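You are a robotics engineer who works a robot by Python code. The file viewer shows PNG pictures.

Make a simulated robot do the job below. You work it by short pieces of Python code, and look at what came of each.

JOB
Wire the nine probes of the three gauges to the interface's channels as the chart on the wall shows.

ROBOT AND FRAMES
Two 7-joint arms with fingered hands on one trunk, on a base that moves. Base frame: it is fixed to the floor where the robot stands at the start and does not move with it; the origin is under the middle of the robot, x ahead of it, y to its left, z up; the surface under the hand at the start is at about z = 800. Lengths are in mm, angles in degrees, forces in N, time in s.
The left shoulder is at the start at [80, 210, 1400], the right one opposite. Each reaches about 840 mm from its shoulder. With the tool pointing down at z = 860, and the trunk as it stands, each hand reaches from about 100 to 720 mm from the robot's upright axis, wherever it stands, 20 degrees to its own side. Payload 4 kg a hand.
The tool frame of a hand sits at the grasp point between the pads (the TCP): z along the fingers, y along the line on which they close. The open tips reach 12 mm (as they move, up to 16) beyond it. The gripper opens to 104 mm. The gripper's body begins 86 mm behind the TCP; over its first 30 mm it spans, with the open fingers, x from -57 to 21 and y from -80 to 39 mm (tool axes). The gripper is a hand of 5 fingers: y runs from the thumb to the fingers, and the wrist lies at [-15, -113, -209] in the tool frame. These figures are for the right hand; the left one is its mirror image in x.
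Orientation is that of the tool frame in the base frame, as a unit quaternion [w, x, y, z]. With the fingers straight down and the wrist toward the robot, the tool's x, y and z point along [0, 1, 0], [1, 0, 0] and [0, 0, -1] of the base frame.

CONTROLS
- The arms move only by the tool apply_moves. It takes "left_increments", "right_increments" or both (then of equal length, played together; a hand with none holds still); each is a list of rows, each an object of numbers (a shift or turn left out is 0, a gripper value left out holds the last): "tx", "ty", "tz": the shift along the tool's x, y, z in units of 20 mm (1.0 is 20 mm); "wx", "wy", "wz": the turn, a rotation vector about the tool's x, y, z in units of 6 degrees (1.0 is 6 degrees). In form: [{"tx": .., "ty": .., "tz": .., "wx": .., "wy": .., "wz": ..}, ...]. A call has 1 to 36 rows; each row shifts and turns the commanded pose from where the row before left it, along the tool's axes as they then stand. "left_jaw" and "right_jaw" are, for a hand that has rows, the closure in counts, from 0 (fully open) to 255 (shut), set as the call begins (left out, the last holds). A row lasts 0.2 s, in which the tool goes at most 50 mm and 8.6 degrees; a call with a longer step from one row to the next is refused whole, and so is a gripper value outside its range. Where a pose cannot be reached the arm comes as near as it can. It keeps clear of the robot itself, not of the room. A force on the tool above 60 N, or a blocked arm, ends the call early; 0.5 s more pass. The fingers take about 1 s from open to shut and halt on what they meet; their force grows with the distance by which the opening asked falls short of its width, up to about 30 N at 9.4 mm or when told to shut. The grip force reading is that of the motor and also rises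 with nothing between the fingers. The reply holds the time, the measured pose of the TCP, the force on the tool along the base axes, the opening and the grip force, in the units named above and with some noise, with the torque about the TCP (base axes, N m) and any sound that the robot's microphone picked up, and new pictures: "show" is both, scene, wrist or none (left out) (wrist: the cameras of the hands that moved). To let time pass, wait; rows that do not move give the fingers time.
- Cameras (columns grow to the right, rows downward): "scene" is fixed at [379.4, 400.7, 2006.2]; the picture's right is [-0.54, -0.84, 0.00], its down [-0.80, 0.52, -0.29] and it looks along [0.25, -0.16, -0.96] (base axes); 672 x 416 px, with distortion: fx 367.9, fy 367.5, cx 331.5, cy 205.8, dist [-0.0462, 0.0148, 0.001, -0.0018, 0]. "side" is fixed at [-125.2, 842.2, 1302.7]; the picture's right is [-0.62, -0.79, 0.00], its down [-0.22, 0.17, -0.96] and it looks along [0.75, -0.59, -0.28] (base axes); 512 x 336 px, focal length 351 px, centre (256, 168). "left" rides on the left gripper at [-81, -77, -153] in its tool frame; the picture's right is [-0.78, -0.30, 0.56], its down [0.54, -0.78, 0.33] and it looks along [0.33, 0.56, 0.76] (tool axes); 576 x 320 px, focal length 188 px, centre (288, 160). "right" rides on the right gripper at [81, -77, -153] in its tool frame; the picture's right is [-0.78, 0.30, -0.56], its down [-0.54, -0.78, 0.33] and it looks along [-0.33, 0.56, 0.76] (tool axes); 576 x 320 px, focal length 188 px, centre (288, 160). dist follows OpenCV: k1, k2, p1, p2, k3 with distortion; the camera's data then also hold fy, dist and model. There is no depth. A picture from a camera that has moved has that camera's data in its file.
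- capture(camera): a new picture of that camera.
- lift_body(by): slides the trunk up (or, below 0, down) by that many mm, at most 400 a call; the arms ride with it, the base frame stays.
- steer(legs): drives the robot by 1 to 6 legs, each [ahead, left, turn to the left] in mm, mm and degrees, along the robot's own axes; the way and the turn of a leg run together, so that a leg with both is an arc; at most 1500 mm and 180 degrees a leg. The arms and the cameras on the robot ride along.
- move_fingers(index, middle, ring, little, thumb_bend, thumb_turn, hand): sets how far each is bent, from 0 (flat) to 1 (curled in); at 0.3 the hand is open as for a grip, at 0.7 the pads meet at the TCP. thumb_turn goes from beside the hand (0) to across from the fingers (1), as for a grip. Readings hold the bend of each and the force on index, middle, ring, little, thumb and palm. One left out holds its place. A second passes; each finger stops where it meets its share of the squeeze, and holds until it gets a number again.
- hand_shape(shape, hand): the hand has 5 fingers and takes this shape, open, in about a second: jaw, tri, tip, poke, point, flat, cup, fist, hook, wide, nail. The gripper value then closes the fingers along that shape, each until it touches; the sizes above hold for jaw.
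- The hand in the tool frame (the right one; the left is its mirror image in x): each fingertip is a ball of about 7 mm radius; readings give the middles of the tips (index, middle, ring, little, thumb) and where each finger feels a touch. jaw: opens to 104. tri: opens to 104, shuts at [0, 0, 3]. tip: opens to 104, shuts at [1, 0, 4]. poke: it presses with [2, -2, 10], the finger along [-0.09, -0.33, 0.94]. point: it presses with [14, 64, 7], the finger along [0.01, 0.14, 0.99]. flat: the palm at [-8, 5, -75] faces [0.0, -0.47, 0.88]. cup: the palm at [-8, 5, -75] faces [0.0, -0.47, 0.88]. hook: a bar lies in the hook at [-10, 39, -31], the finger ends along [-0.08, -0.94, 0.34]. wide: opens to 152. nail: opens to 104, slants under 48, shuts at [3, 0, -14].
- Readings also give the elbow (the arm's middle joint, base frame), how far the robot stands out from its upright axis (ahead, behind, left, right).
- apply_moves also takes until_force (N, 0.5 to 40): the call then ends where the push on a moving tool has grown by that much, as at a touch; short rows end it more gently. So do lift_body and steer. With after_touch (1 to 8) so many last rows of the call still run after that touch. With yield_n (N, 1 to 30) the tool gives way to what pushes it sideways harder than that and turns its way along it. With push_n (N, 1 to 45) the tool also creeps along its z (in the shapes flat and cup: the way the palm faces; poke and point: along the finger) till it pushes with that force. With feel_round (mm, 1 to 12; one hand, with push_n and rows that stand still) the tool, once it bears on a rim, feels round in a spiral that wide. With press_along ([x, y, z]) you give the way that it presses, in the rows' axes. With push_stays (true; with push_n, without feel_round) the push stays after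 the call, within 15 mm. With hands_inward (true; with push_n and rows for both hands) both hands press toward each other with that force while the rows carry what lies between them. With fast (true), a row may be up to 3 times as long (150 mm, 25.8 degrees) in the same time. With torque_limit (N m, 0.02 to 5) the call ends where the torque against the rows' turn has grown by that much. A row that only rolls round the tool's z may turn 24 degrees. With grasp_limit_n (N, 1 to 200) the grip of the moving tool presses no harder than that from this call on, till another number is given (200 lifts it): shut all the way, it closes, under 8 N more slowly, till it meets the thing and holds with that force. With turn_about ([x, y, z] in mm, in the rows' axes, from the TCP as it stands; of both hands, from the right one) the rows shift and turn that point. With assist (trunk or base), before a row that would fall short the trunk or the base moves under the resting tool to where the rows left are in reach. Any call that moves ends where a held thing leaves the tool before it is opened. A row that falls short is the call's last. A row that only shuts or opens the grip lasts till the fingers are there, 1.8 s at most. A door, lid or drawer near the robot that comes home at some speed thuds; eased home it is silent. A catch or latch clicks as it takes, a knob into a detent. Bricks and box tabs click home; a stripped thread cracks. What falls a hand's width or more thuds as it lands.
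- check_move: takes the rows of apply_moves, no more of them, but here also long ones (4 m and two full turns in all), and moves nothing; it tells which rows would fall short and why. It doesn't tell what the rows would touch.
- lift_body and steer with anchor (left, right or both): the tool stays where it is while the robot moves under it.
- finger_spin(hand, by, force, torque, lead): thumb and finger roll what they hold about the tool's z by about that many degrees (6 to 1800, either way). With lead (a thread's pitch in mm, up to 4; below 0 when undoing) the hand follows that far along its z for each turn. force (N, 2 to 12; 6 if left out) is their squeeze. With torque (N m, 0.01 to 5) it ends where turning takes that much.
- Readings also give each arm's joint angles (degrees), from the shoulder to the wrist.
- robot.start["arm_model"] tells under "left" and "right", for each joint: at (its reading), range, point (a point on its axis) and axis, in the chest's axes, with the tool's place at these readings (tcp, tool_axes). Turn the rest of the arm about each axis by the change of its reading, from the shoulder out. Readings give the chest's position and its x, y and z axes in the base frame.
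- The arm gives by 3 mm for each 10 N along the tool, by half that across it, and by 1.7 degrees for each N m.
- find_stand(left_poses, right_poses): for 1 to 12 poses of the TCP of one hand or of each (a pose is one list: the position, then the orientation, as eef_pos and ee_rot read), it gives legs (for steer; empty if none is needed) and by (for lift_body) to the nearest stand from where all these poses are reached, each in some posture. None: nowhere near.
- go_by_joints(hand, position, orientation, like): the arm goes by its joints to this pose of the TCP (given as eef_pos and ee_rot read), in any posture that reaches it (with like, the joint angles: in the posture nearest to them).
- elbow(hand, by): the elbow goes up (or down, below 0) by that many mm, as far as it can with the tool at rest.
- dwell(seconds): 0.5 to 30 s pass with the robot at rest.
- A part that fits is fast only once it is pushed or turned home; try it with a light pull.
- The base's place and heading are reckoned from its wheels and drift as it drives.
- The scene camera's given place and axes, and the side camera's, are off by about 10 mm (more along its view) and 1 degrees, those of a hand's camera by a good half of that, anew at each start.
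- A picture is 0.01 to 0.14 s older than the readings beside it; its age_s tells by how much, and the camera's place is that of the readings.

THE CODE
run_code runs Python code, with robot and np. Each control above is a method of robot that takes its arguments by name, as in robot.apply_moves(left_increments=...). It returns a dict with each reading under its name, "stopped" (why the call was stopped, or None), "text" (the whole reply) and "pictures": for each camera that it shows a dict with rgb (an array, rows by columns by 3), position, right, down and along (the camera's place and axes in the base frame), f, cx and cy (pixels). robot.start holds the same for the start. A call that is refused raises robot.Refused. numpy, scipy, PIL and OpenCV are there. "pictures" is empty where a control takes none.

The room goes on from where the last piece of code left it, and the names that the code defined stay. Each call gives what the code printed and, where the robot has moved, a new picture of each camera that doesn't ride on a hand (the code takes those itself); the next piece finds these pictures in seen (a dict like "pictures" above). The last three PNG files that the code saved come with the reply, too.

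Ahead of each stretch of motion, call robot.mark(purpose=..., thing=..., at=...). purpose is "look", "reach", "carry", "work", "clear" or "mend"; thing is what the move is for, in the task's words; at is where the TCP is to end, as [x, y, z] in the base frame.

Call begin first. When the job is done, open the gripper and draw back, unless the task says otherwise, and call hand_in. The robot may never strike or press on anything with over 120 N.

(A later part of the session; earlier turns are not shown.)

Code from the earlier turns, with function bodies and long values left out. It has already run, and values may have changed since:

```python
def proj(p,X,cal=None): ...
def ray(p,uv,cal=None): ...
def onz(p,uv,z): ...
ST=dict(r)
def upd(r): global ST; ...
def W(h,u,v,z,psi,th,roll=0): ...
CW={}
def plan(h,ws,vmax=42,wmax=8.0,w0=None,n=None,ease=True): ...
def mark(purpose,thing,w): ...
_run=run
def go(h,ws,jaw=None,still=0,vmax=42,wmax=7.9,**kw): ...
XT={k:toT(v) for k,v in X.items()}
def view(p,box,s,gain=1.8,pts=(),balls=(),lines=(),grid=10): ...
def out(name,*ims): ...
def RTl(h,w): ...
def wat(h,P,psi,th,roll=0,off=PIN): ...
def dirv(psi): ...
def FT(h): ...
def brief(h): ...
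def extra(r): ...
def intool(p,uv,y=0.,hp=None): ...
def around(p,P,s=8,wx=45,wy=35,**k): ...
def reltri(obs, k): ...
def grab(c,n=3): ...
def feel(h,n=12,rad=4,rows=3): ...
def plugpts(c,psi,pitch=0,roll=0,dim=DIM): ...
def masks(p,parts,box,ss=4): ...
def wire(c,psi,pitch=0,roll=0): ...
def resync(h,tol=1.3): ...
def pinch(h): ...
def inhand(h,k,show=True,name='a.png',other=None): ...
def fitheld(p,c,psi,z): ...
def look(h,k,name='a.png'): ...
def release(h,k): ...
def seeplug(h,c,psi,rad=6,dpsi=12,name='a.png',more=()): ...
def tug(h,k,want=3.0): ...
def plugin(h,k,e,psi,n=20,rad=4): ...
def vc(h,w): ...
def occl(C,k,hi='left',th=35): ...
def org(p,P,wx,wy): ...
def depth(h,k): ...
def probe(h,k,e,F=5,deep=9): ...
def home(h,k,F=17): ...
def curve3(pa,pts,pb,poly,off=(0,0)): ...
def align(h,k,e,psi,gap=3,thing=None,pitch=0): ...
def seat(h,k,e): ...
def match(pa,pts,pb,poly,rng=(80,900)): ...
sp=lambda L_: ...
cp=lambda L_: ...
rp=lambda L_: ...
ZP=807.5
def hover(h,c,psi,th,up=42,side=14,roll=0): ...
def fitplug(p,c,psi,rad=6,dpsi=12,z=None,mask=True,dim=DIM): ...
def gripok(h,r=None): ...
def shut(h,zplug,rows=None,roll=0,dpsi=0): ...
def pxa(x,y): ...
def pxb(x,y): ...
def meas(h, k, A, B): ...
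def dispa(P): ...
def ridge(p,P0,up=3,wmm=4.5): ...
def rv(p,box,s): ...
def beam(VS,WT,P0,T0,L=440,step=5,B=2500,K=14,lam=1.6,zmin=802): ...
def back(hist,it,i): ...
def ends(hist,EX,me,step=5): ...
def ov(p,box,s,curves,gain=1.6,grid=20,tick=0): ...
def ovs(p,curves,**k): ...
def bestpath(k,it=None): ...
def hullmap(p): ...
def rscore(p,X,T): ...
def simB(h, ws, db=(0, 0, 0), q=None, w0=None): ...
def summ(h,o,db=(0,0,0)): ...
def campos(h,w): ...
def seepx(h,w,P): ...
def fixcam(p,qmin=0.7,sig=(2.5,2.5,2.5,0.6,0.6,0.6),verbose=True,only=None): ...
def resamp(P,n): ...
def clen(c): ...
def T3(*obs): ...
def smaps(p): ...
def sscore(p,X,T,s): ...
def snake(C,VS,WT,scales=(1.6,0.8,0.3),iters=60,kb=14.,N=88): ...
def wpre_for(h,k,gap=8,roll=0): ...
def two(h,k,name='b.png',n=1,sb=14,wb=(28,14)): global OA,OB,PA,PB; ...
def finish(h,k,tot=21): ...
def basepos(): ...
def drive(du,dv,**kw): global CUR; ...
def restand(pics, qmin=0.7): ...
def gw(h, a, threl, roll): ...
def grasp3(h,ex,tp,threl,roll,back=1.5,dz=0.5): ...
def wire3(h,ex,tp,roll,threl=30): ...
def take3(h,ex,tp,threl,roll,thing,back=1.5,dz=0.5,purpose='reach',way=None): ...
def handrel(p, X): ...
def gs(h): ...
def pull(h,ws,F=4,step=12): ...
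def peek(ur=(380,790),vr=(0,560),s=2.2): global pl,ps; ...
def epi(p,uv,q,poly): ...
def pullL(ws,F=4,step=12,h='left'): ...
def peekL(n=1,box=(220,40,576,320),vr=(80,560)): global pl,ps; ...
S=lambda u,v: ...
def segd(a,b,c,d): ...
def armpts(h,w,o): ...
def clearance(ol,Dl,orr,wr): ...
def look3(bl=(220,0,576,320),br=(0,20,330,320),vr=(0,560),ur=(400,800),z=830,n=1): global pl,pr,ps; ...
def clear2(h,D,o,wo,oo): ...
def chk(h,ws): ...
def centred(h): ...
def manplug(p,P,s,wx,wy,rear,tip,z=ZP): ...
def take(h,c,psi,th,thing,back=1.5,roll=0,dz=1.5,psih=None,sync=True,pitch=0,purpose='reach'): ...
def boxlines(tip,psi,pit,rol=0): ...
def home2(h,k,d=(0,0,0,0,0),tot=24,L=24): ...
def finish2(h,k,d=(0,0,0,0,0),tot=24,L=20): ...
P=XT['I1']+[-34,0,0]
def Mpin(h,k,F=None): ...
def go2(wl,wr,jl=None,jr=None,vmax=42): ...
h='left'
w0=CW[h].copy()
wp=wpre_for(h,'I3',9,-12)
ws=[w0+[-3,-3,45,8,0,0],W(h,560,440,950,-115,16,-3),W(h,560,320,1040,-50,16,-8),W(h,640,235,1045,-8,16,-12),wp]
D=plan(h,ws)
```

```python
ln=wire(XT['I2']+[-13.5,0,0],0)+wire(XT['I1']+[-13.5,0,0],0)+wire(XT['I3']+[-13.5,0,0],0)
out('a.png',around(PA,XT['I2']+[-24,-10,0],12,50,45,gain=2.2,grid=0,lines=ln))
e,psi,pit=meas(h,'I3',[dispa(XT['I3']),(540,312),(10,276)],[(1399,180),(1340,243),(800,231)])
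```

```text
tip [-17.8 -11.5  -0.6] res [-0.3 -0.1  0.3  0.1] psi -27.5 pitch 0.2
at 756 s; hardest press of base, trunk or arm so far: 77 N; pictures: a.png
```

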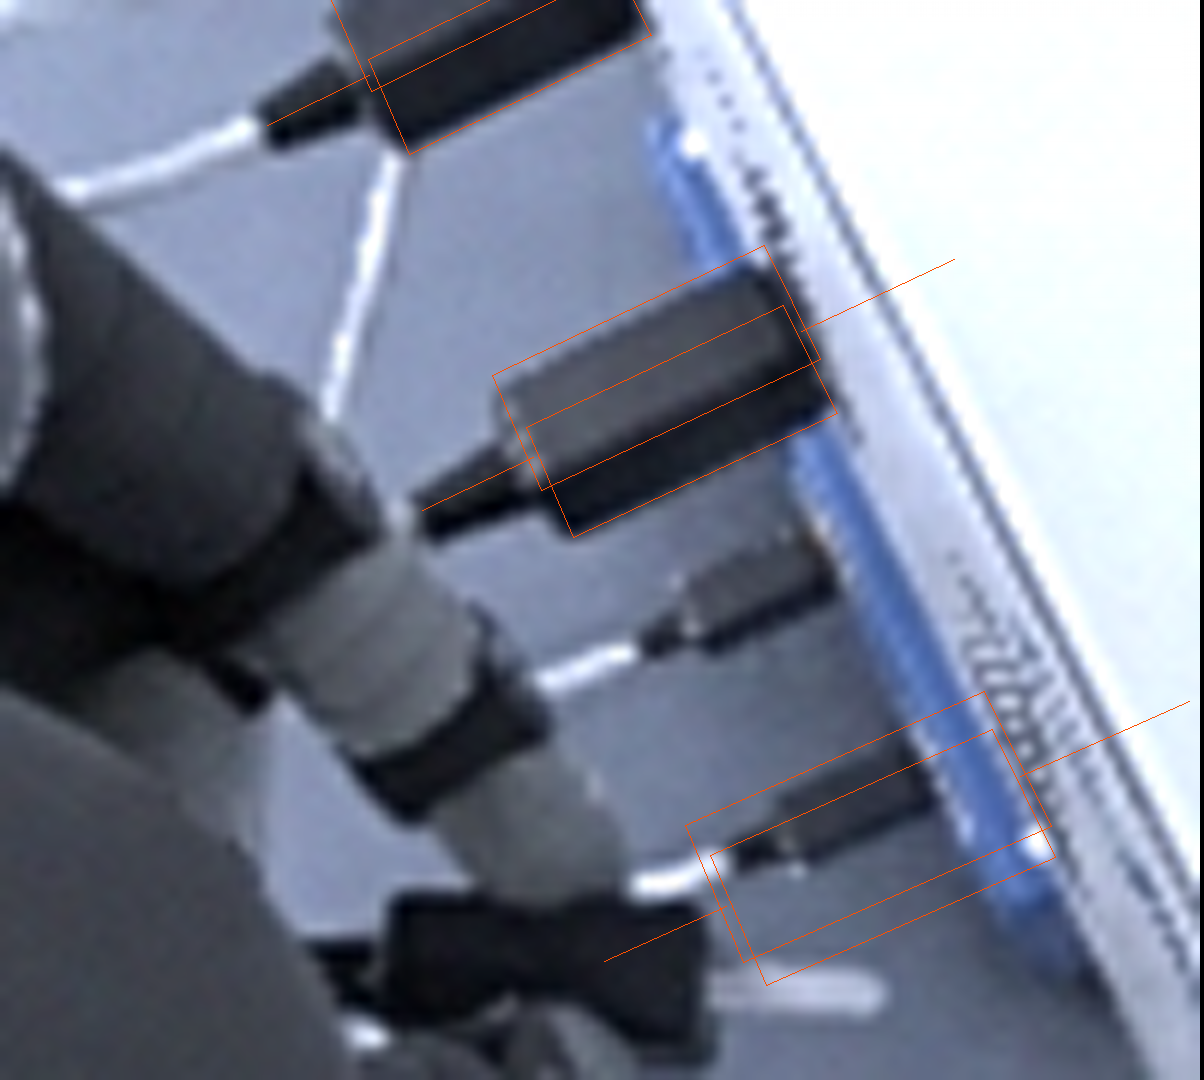

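```python
mark('work',"BORE A's plug into channel 3",wp)
r=upd(robot.apply_moves(left_increments=[dict(tx=0.)]*3,grasp_limit_n=15)); extra(r)
print(ST['left_width'],ST['left_finger forces'],ST['left_touch'])
two(h,'I3')
```

```text
10.4 [13.5, 0.0, 0.0, 0.1, 13.5, 0.0] [[-6.4, 6.6, 3.3], None, None, None, [-2.6, -6.4, 2.7]]
model hole A [680.  89.] B [1390.  174.] touch [-6.4, 6.6, 3.3] [-2.6, -6.4, 2.7]
at 758 s; hardest press of base, trunk or arm so far: 77 N; pictures: scene, side, b.png
```

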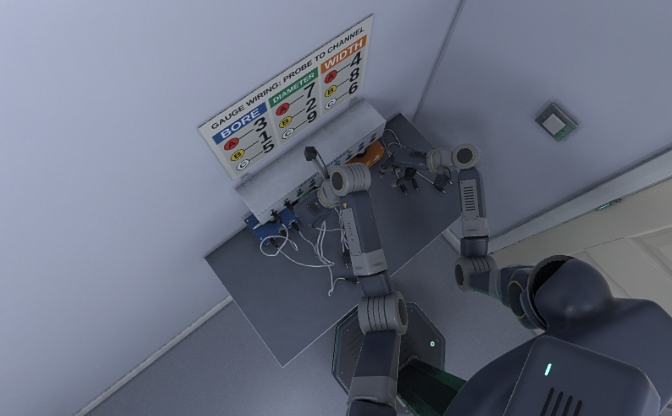

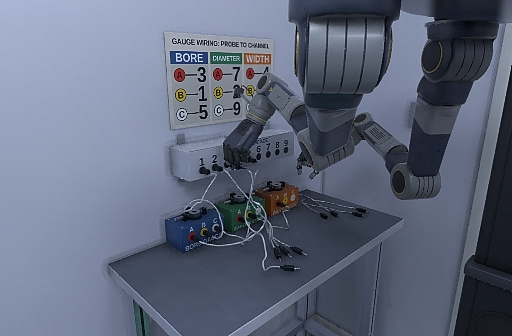

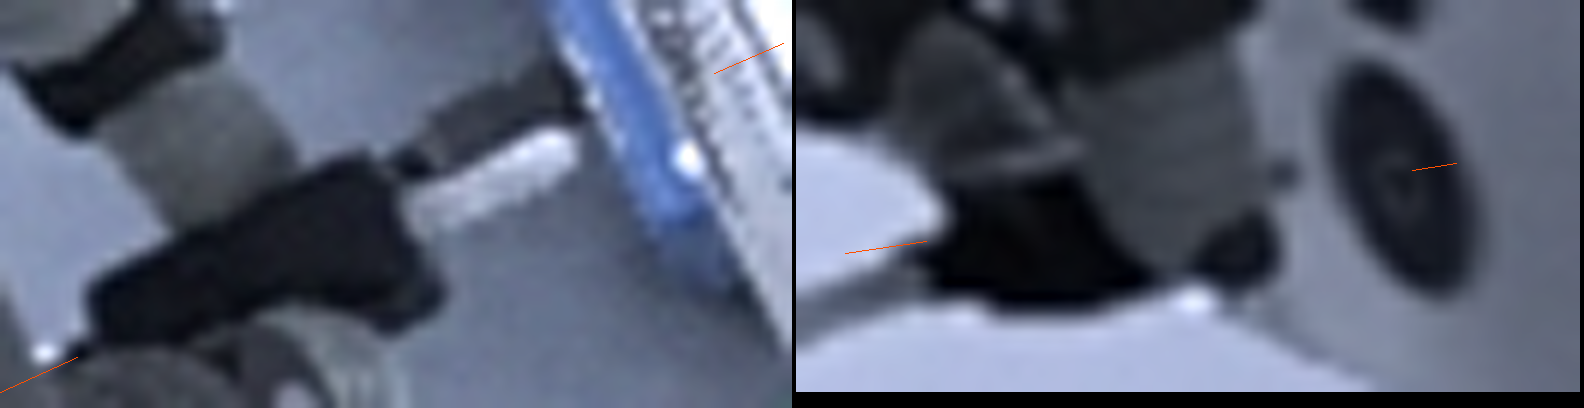

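```python
e,psi,pit=meas(h,'I3',[dispa(XT['I3'])+[2,9],(576,142),(75,368)],[(1399,180),(1298,172),(925,272)])
ln=boxlines(XT['I3']+e,psi,pit)
P=XT['I3']+[-24,0,0]
out('a.png',around(PA,P,12,33,17,gain=2.4,grid=0,lines=ln),around(PB,P,14,28,14,gain=1.7,grid=0,lines=ln))
```

```text
Traceback (most recent call last):
  File "code259", line 1, in <module>
    e,psi,pit=meas(h,'I3',[dispa(XT['I3'])+[2,9],(576,142),(75,368)],[(1399,180),(1298,172),(925,272)])
                           ~~~~~~~~~~~~~~~^~~~~~
TypeError: can only concatenate tuple (not "list") to tuple
at 758 s; hardest press of base, trunk or arm so far: 77 N; pictures: none, as the robot has not moved
```

```python
e,psi,pit=meas(h,'I3',[tuple(np.array(dispa(XT['I3']))+[2,9]),(576,142),(75,368)],[(1399,180),(1298,172),(925,272)])
ln=boxlines(XT['I3']+e,psi,pit)
P=XT['I3']+[-24,0,0]
out('a.png',around(PA,P,12,33,17,gain=2.4,grid=0,lines=ln),around(PB,P,14,28,14,gain=1.7,grid=0,lines=ln))
```

```text
tip [-10.3   0.9   1.4] res [-1.5 -0.5  1.1  0.3] psi -1.0 pitch 5.6
at 758 s; hardest press of base, trunk or arm so far: 77 N; pictures: a.png
```

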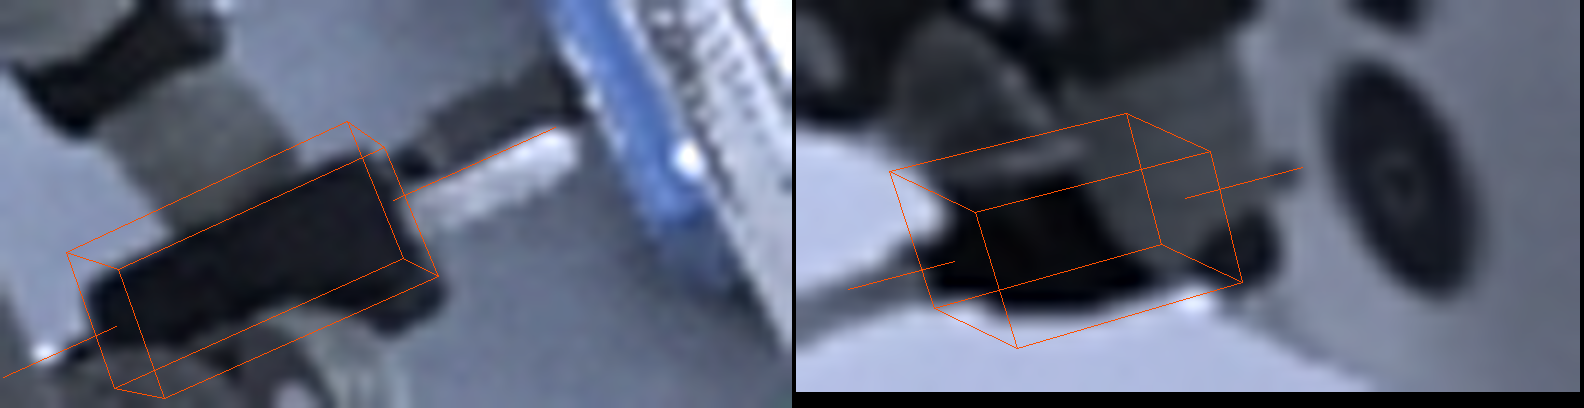

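```python
align(h,'I3',[-9.6,0.6,1.3],-1,3,pitch=4)
two(h,'I3')
```

```text
left w [ 715.3  217.1 1036.     1.    11.9  -12. ] dcmd [ 0.2  0.5  0.4 -0.   0.1 -0. ] F [-0.4 -0.2  1.2] wid 11.1 gf 15.4 q [ -48   63   31   45  -56 -103  115] elb [ 390  264 1178] cz 1328.7
model hole A [674.  83.] B [1390.  173.] touch [-2.3, 6.4, 2.7] [-2.6, -7.0, 3.9]
at 759 s; hardest press of base, trunk or arm so far: 77 N; pictures: scene, side, b.png
```

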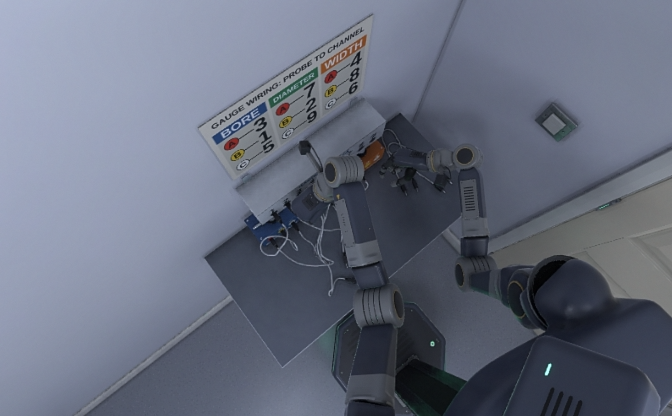

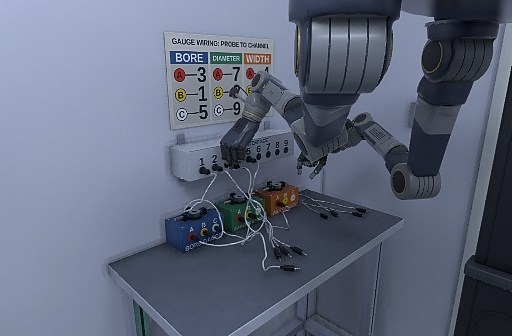

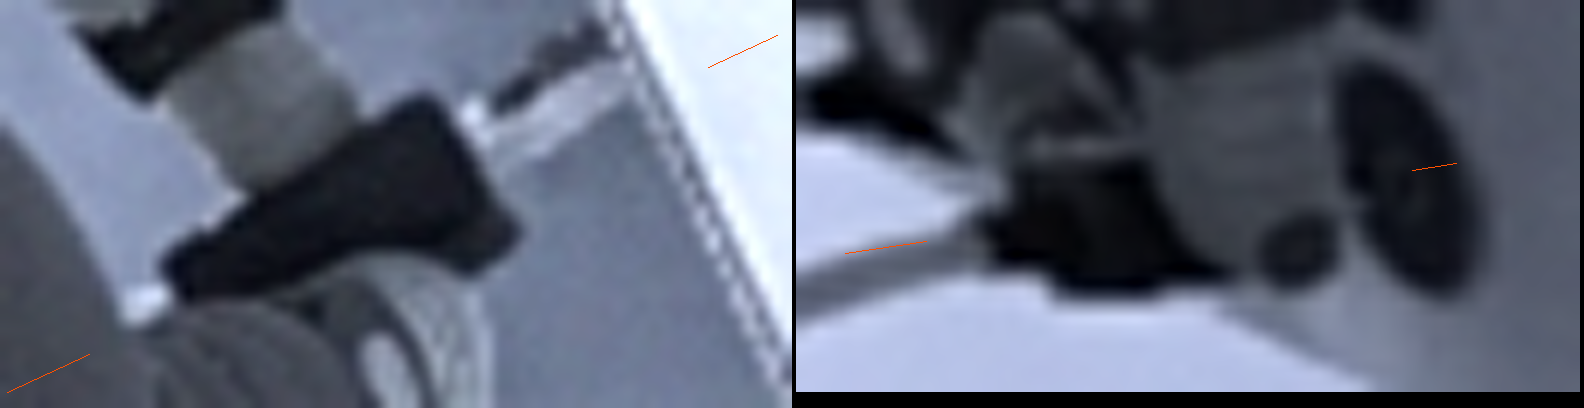

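```python
PB=grab('right',5); PA=grab('left',3)
P=XT['I3']+[-8,0,0]
ln=boxlines(XT['I3']+[-3,0,0],0,0)
out('a.png',around(PB,P,28,14,12,gain=3.5,grid=0),around(PA,P+[-10,0,0],14,28,24,gain=2.0,grid=0,lines=ln))
print(campos(PA),campos(PB),org(PB,P,14,12),proj(PB,XT['I3']))
```

```text
Traceback (most recent call last):
  File "code262", line 5, in <module>
    print(campos(PA),campos(PB),org(PB,P,14,12),proj(PB,XT['I3']))
          ~~~~~~^^^^
TypeError: campos() missing 1 required positional argument: 'w'
at 759 s; hardest press of base, trunk or arm so far: 77 N; pictures: a.png
```

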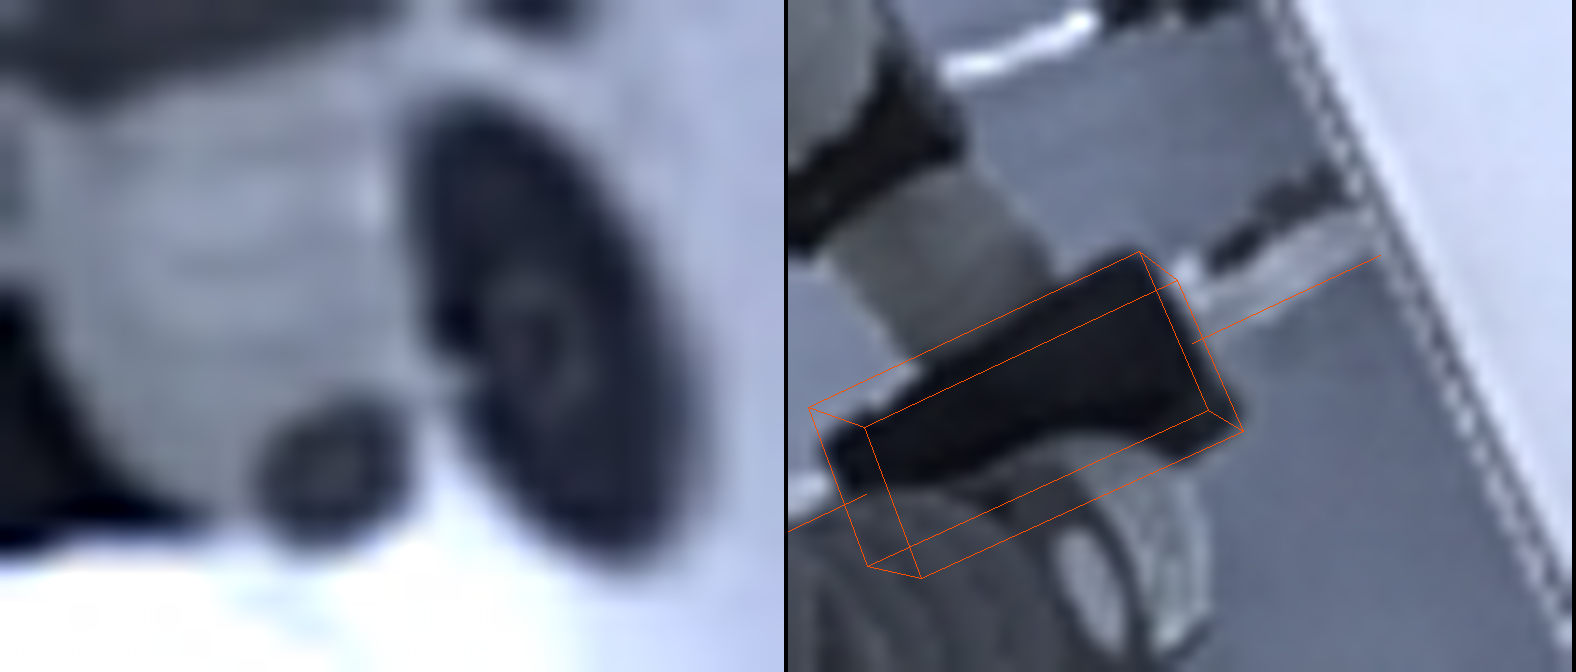

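```python
dep,r=probe(h,'I3',np.array([-2.5,2.1,-0.3]),5)
print(ST['left_touch'],Mpin(h,'I3'))
two(h,'I3')
```

```text
> stopped in row 7 (left hand): the force on the tool changed by as much as was asked; the commanded pose now lies on the row's line, as far along as the tool got
left w [ 723.8  216.4 1036.4    1.1   11.7  -11.8] dcmd [0. 0. 0. 0. 0. 0.] F [-2.5  1.9 -0.5] wid 11.0 gf 15.6 q [ -46   65   31   40  -56 -102  116] elb [ 402  265 1187] cz 1328.7
probe: tip depth 5.7 stopped 13.6
[[-1.0, 7.4, 4.0], None, None, None, [-1.7, -5.7, 2.6]] [ 19. -23. -11.]
model hole A [663.  88.] B [1392.  176.] touch [-1.0, 7.4, 4.0] [-1.7, -5.7, 2.6]
at 761 s; hardest press of base, trunk or arm so far: 77 N; pictures: scene, side, b.png
```

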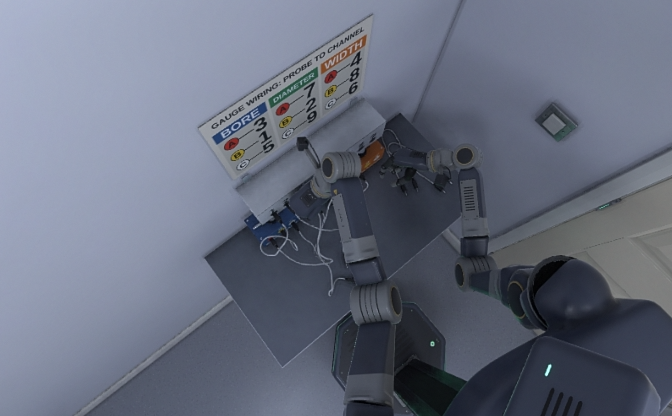

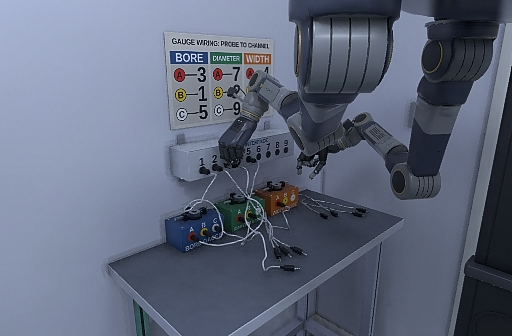

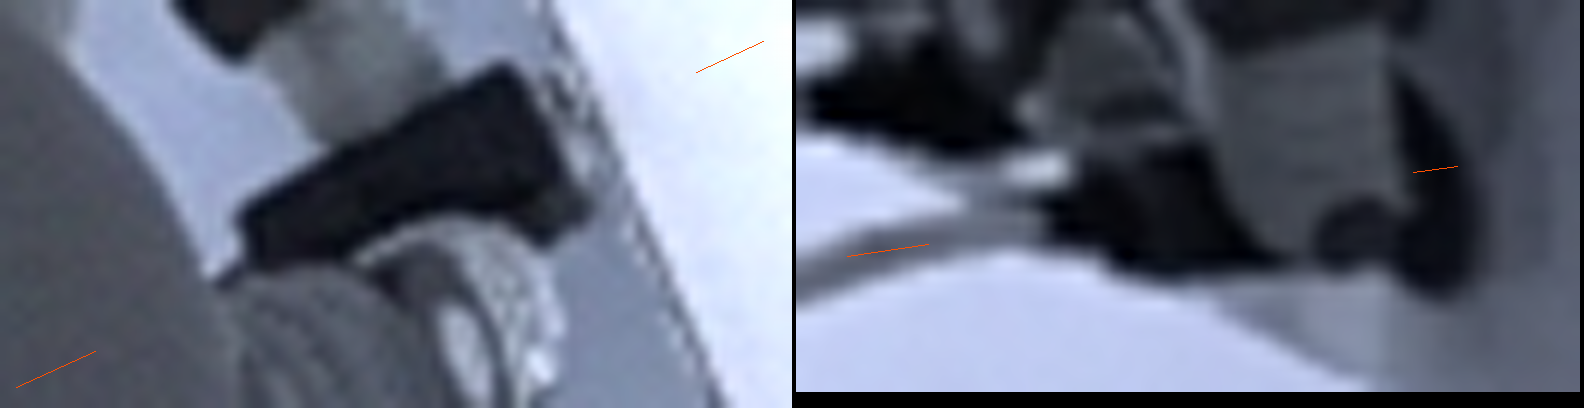

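```python
def home3(h,k,d=(0,0,0,0,0),tot=22,L=20,lim=20):
    w0=CW[h].copy(); d=np.array([0,*d]); xs=np.arange(1.5,L,2.)
    D=np.array([w0+d*min(1,(i+1)/3)+[x,0,0,0,0,0] for i,x in enumerate(xs)])
    r=_run(h,D,until_force=float(np.clip(tot+FT(h)[0],8,24)),check=False,grasp_limit_n=lim)
    print('home: pinch at',round(depth(h,k),1),'F',FT(h),r.get(h+'_touch'),Mpin(h,k)); return 'snap' in r['text']
ok=home3(h,'I3',(0.6,0,0,0,0),22,16,20); print(ok)
two(h,'I3')
```

```text
> heard: snap
left w [ 736.6  218.  1036.1    1.4   11.2  -11.8] dcmd [-2.7  1.  -0.3  0.3 -0.5  0. ] F [-10.7   3.6  -1.5] wid 10.2 gf 19.8 q [ -44   68   31   34  -56 -100  118] elb [ 411  272 1200] cz 1327.8
home: pinch at -9.7 F [-10.7   3.6  -1.5] [[-1.3, 8.1, 2.3], None, None, None, [1.2, -4.8, 1.6]] [ 14. -10.  36.]
True
model hole A [655.  86.] B [1382.  167.] touch [-1.3, 8.1, 2.3] [1.2, -4.8, 1.6]
at 763 s; hardest press of base, trunk or arm so far: 77 N; pictures: scene, side, b.png
```

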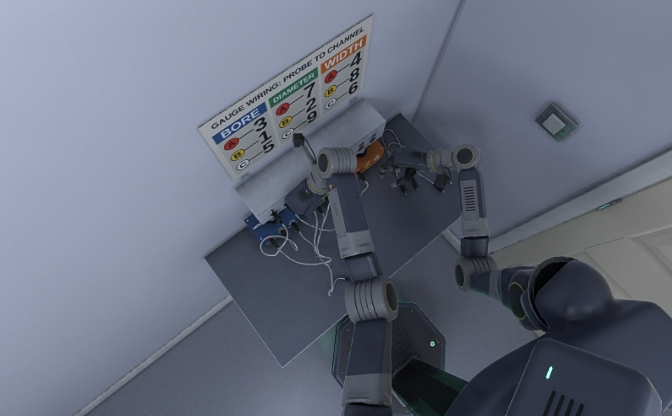

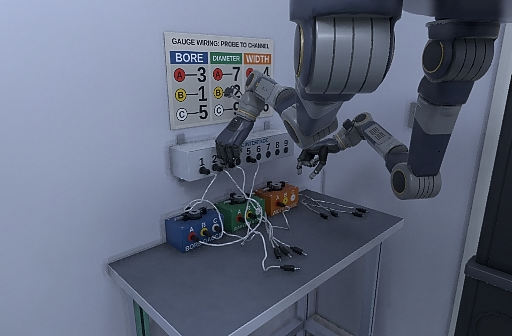

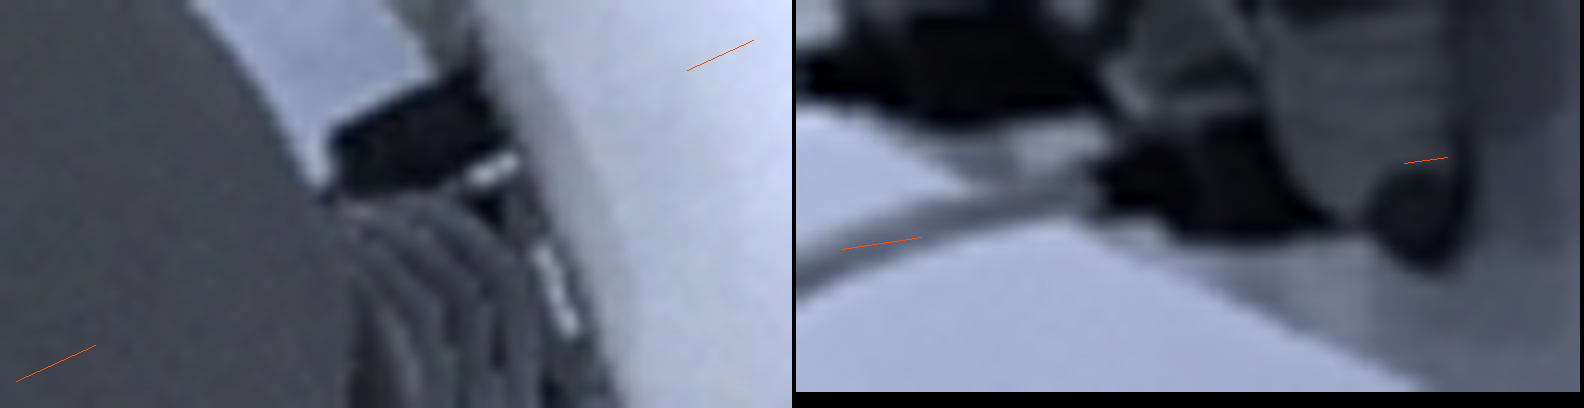

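```python
tug(h,'I3'); release(h,'I3')
pr=grab('right',2); out('a.png',around(pr,XT['I3']+[-30,0,0],8,70,40,gain=1.6,grid=0))
```

```text
left w [ 734.8  216.5 1036.9    1.1   11.7  -11.9] dcmd [ 3.5 -0.5  0.5 -0.  -0.  -0.1] F [ 3.1  2.4 -2.9] wid 10.1 gf 20.2 q [ -45   66   31   38  -56 -101  117] elb [ 404  267 1193] cz 1328.4
tug 8.1 F 3.1 moved -1.9
released 26.1 [ 0.2  1.  -0.2] None
at 766 s; hardest press of base, trunk or arm so far: 77 N; pictures: scene, side, a.png
```

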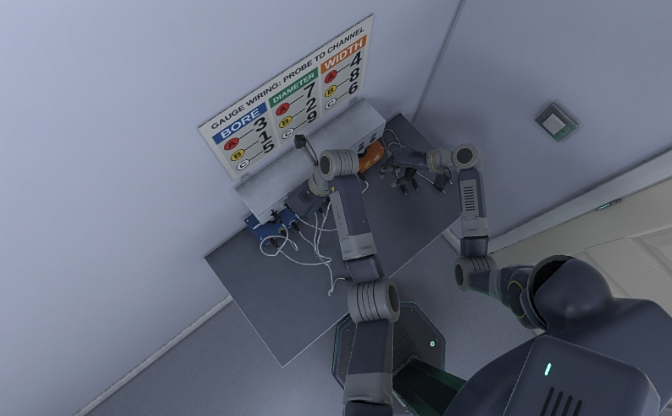

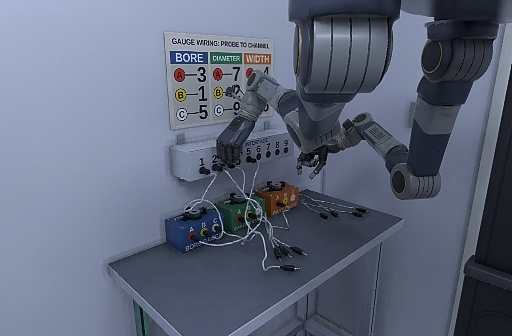

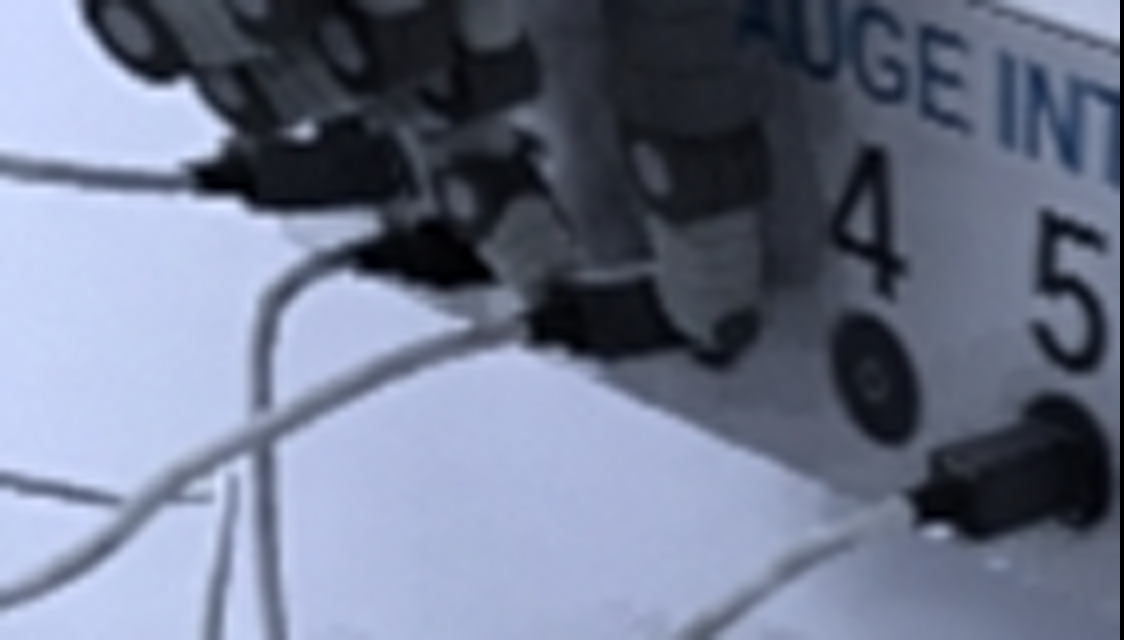

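```python
ps=grab('scene',6); pd=grab('side',6); pr=grab('right',3); pl=grab('left',3)
out('a.png',around(ps,[600,120,820],7,100,75,gain=1.5,grid=0))
out('b.png',around(pd,[600,120,860],8,95,65,gain=1.5,grid=0))
out('c.png',view(pr,(0,0,576,320),2.7,gain=1.5))
```

```text
at 766 s; hardest press of base, trunk or arm so far: 77 N; pictures: a.png, b.png, c.png
```

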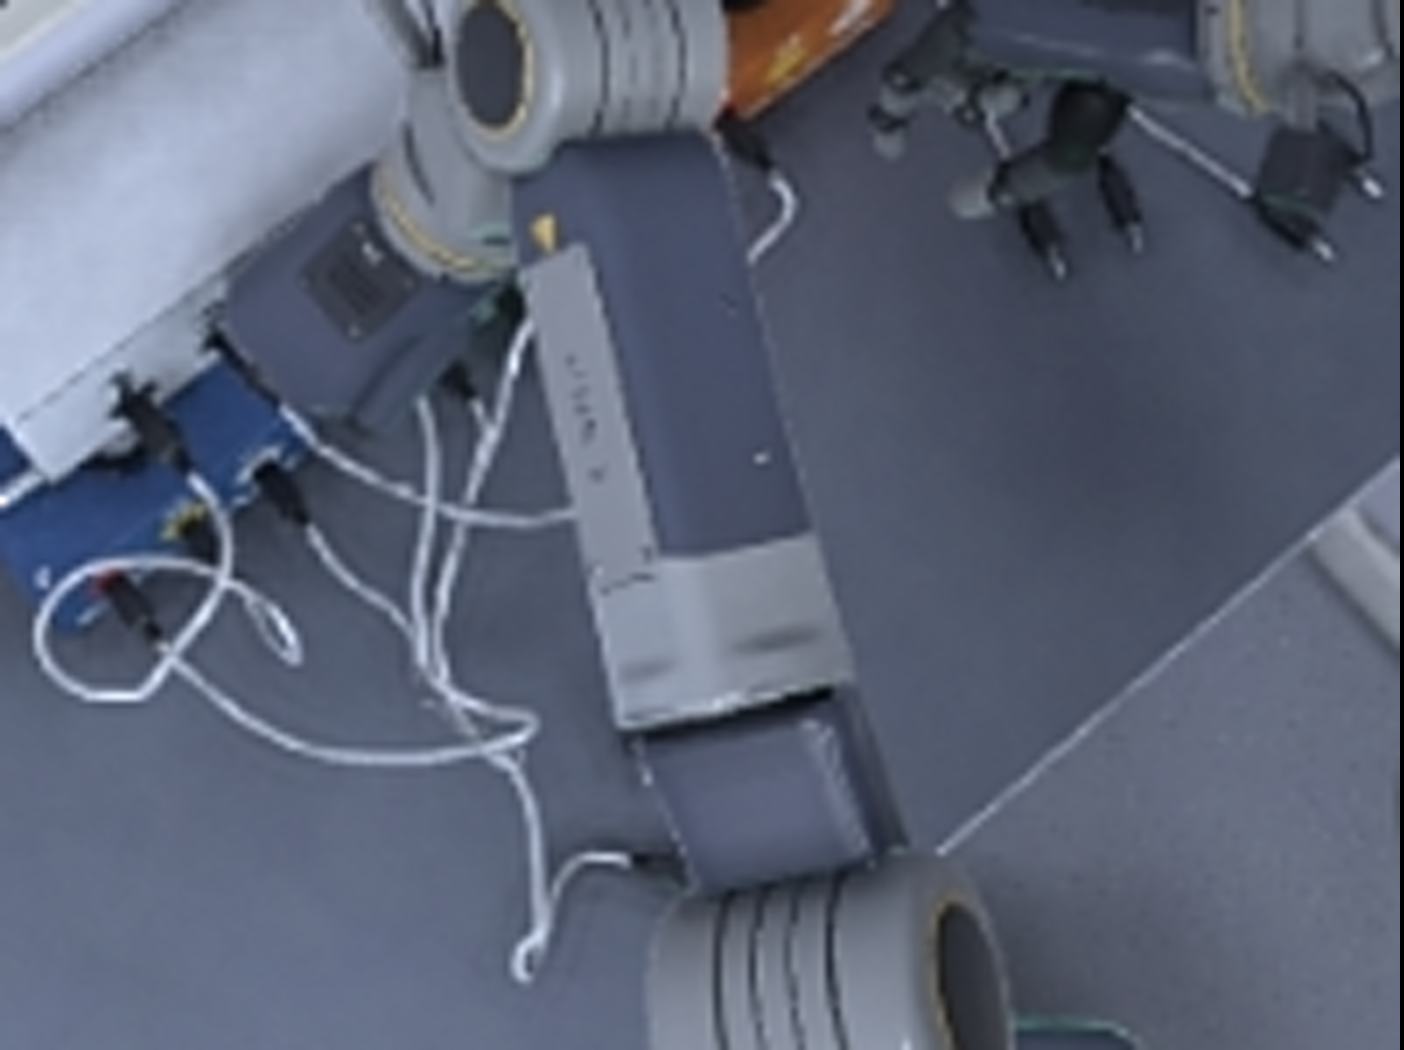

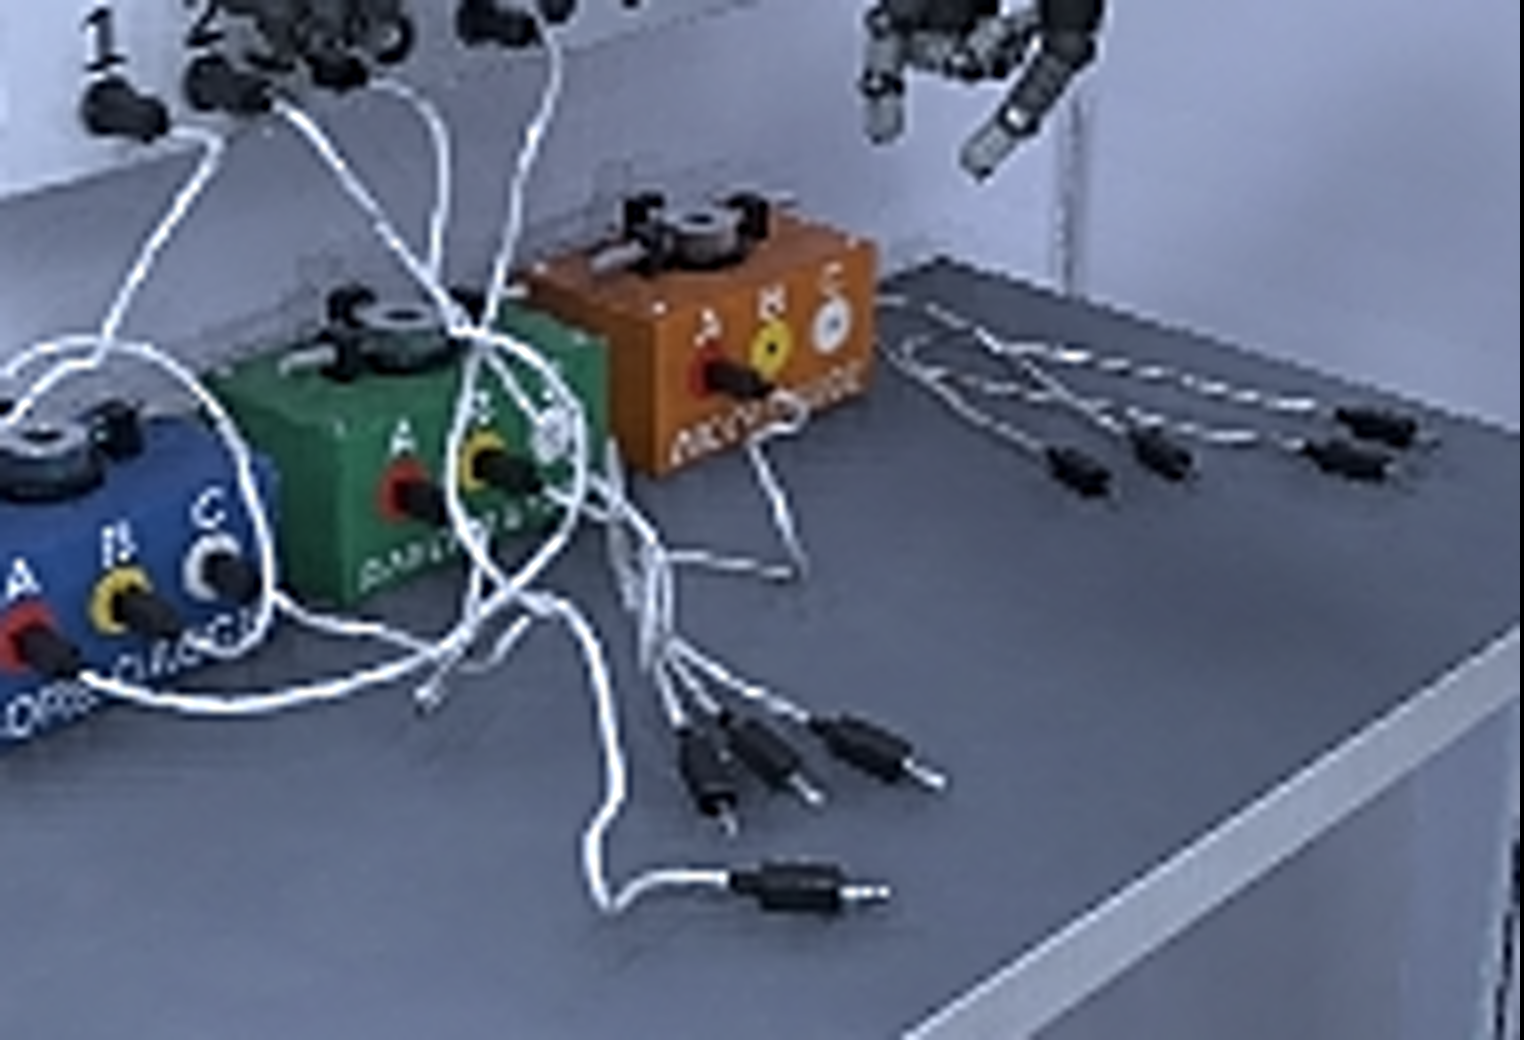

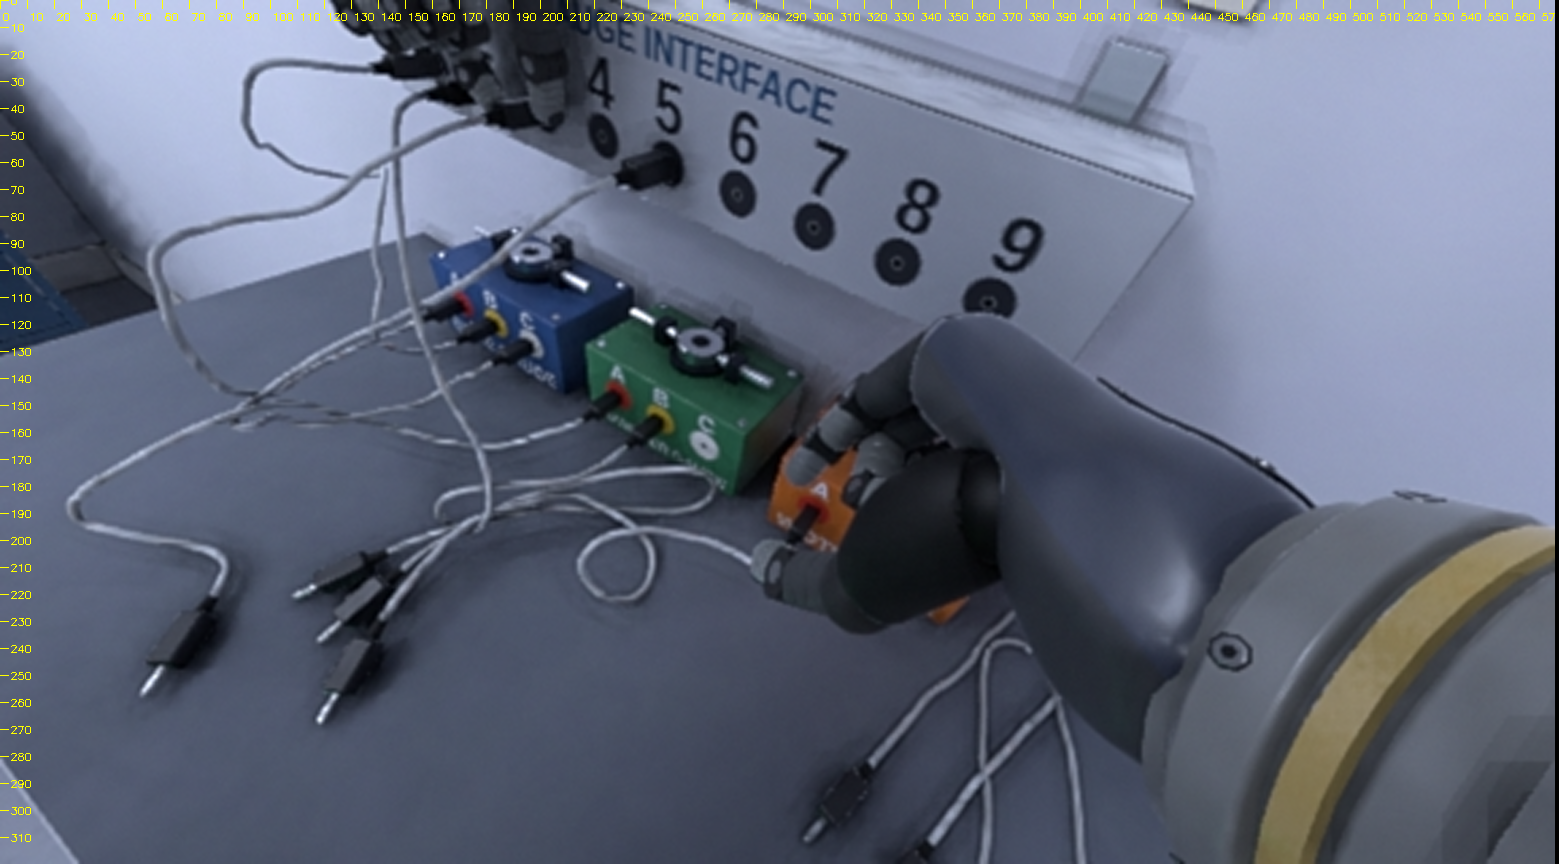

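```python
print(basepos(),CW)
```

```text
(array([144.8, 252.2]), np.float64(0.5232448978836874)) {'left': array([ 731.3,  217. , 1036.4,    1.1,   11.7,  -11.8]), 'right': array([640., -20., 975., 105.,  28., -12.])}
at 766 s; hardest press of base, trunk or arm so far: 77 N; pictures: none, as the robot has not moved
```

```python
oS=org(ps,np.array([600,120,820]),100,75); oD=org(pd,np.array([600,120,860]),95,65)
S=lambda x,y:(ps,np.array([x,y])/7+oS); Dd=lambda x,y:(pd,np.array([x,y])/8+oD); Rr=lambda x,y:(pr,np.array([x,y])/2.7)
def curve(p,poly,q,polyq):
    return np.array([np.r_[epi(p,u,q,polyq)[0],epi(p,u,q,polyq)[1]] for u in poly])
def epi2(p,uv,q,poly,L=(60,1500)):
    C,d=ray(p,uv); Ls=np.arange(*L,1.); X=C+np.outer(Ls,d); U=proj(q,X); P=resamp(np.c_[np.array(poly,float),np.zeros(len(poly))],300)[:,:2]
    D=np.linalg.norm(U[:,None]-P[None],axis=2).min(1); i=np.argmin(D); return np.r_[X[i],D[i]]
L4S=[S(*a)[1] for a in [(130,610),(200,690),(300,750),(400,760),(480,755),(535,722),(490,712),(440,690),(420,640),(430,520),(425,410)]]
L4R=[Rr(*a)[1] for a in [(490,118),(420,140),(330,200),(240,220),(160,245),(155,290),(185,350),(220,390),(260,400),(320,370),(425,310)]]
for u in L4R: print(np.round(epi2(pr,u,ps,L4S)))
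print('L3 U'); T3(S(525,975),Dd(605,900),Rr(72,512))
print('Q2'); print(onz(pr,Rr(142,694)[1],ZP),onz(pr,Rr(212,600)[1],ZP))
for n,a,b in [('A',(297,596),(385,556)),('B',(320,640),(398,572)),('M2a',(320,721),(380,625))]:
    t=onz(pr,Rr(*a)[1],ZP); e=onz(pr,Rr(*b)[1],ZP); d=(t-e)/np.linalg.norm(t-e); print(n,t-27.5*d,np.degrees(np.arctan2(d[1],d[0])),np.linalg.norm(t-e))
out('a.png',view(pr,(100,150,280,270),8,gain=1.7))
```

```text
[ 702.  201. 1036.   12.]
[ 675.  217. 1026.    0.]
[640. 245. 996.   0.]
[611. 271. 984.   0.]
[582. 274. 980.   0.]
[574. 293. 952.   0.]
[563. 252. 944.   0.]
[565. 255. 918.   0.]
[580. 285. 882.   0.]
[625. 327. 853.   0.]
[716. 352. 849.   0.]
L3 U
[492.1 315.5 838.7] [np.float64(0.4), np.float64(0.9), np.float64(1.5)]
Q2
[463.6 215.7 807.5] [503.9 243.4 807.5]
A [555.5 204.7 807.5] 163.408384336493 43.64896154056219
B [549.1 182.  807.5] -172.74149045566108 47.24060449977135
M2a [524.  151.9 807.5] -152.45384839674165 49.67227264410893
at 766 s; hardest press of base, trunk or arm so far: 77 N; pictures: a.png
```

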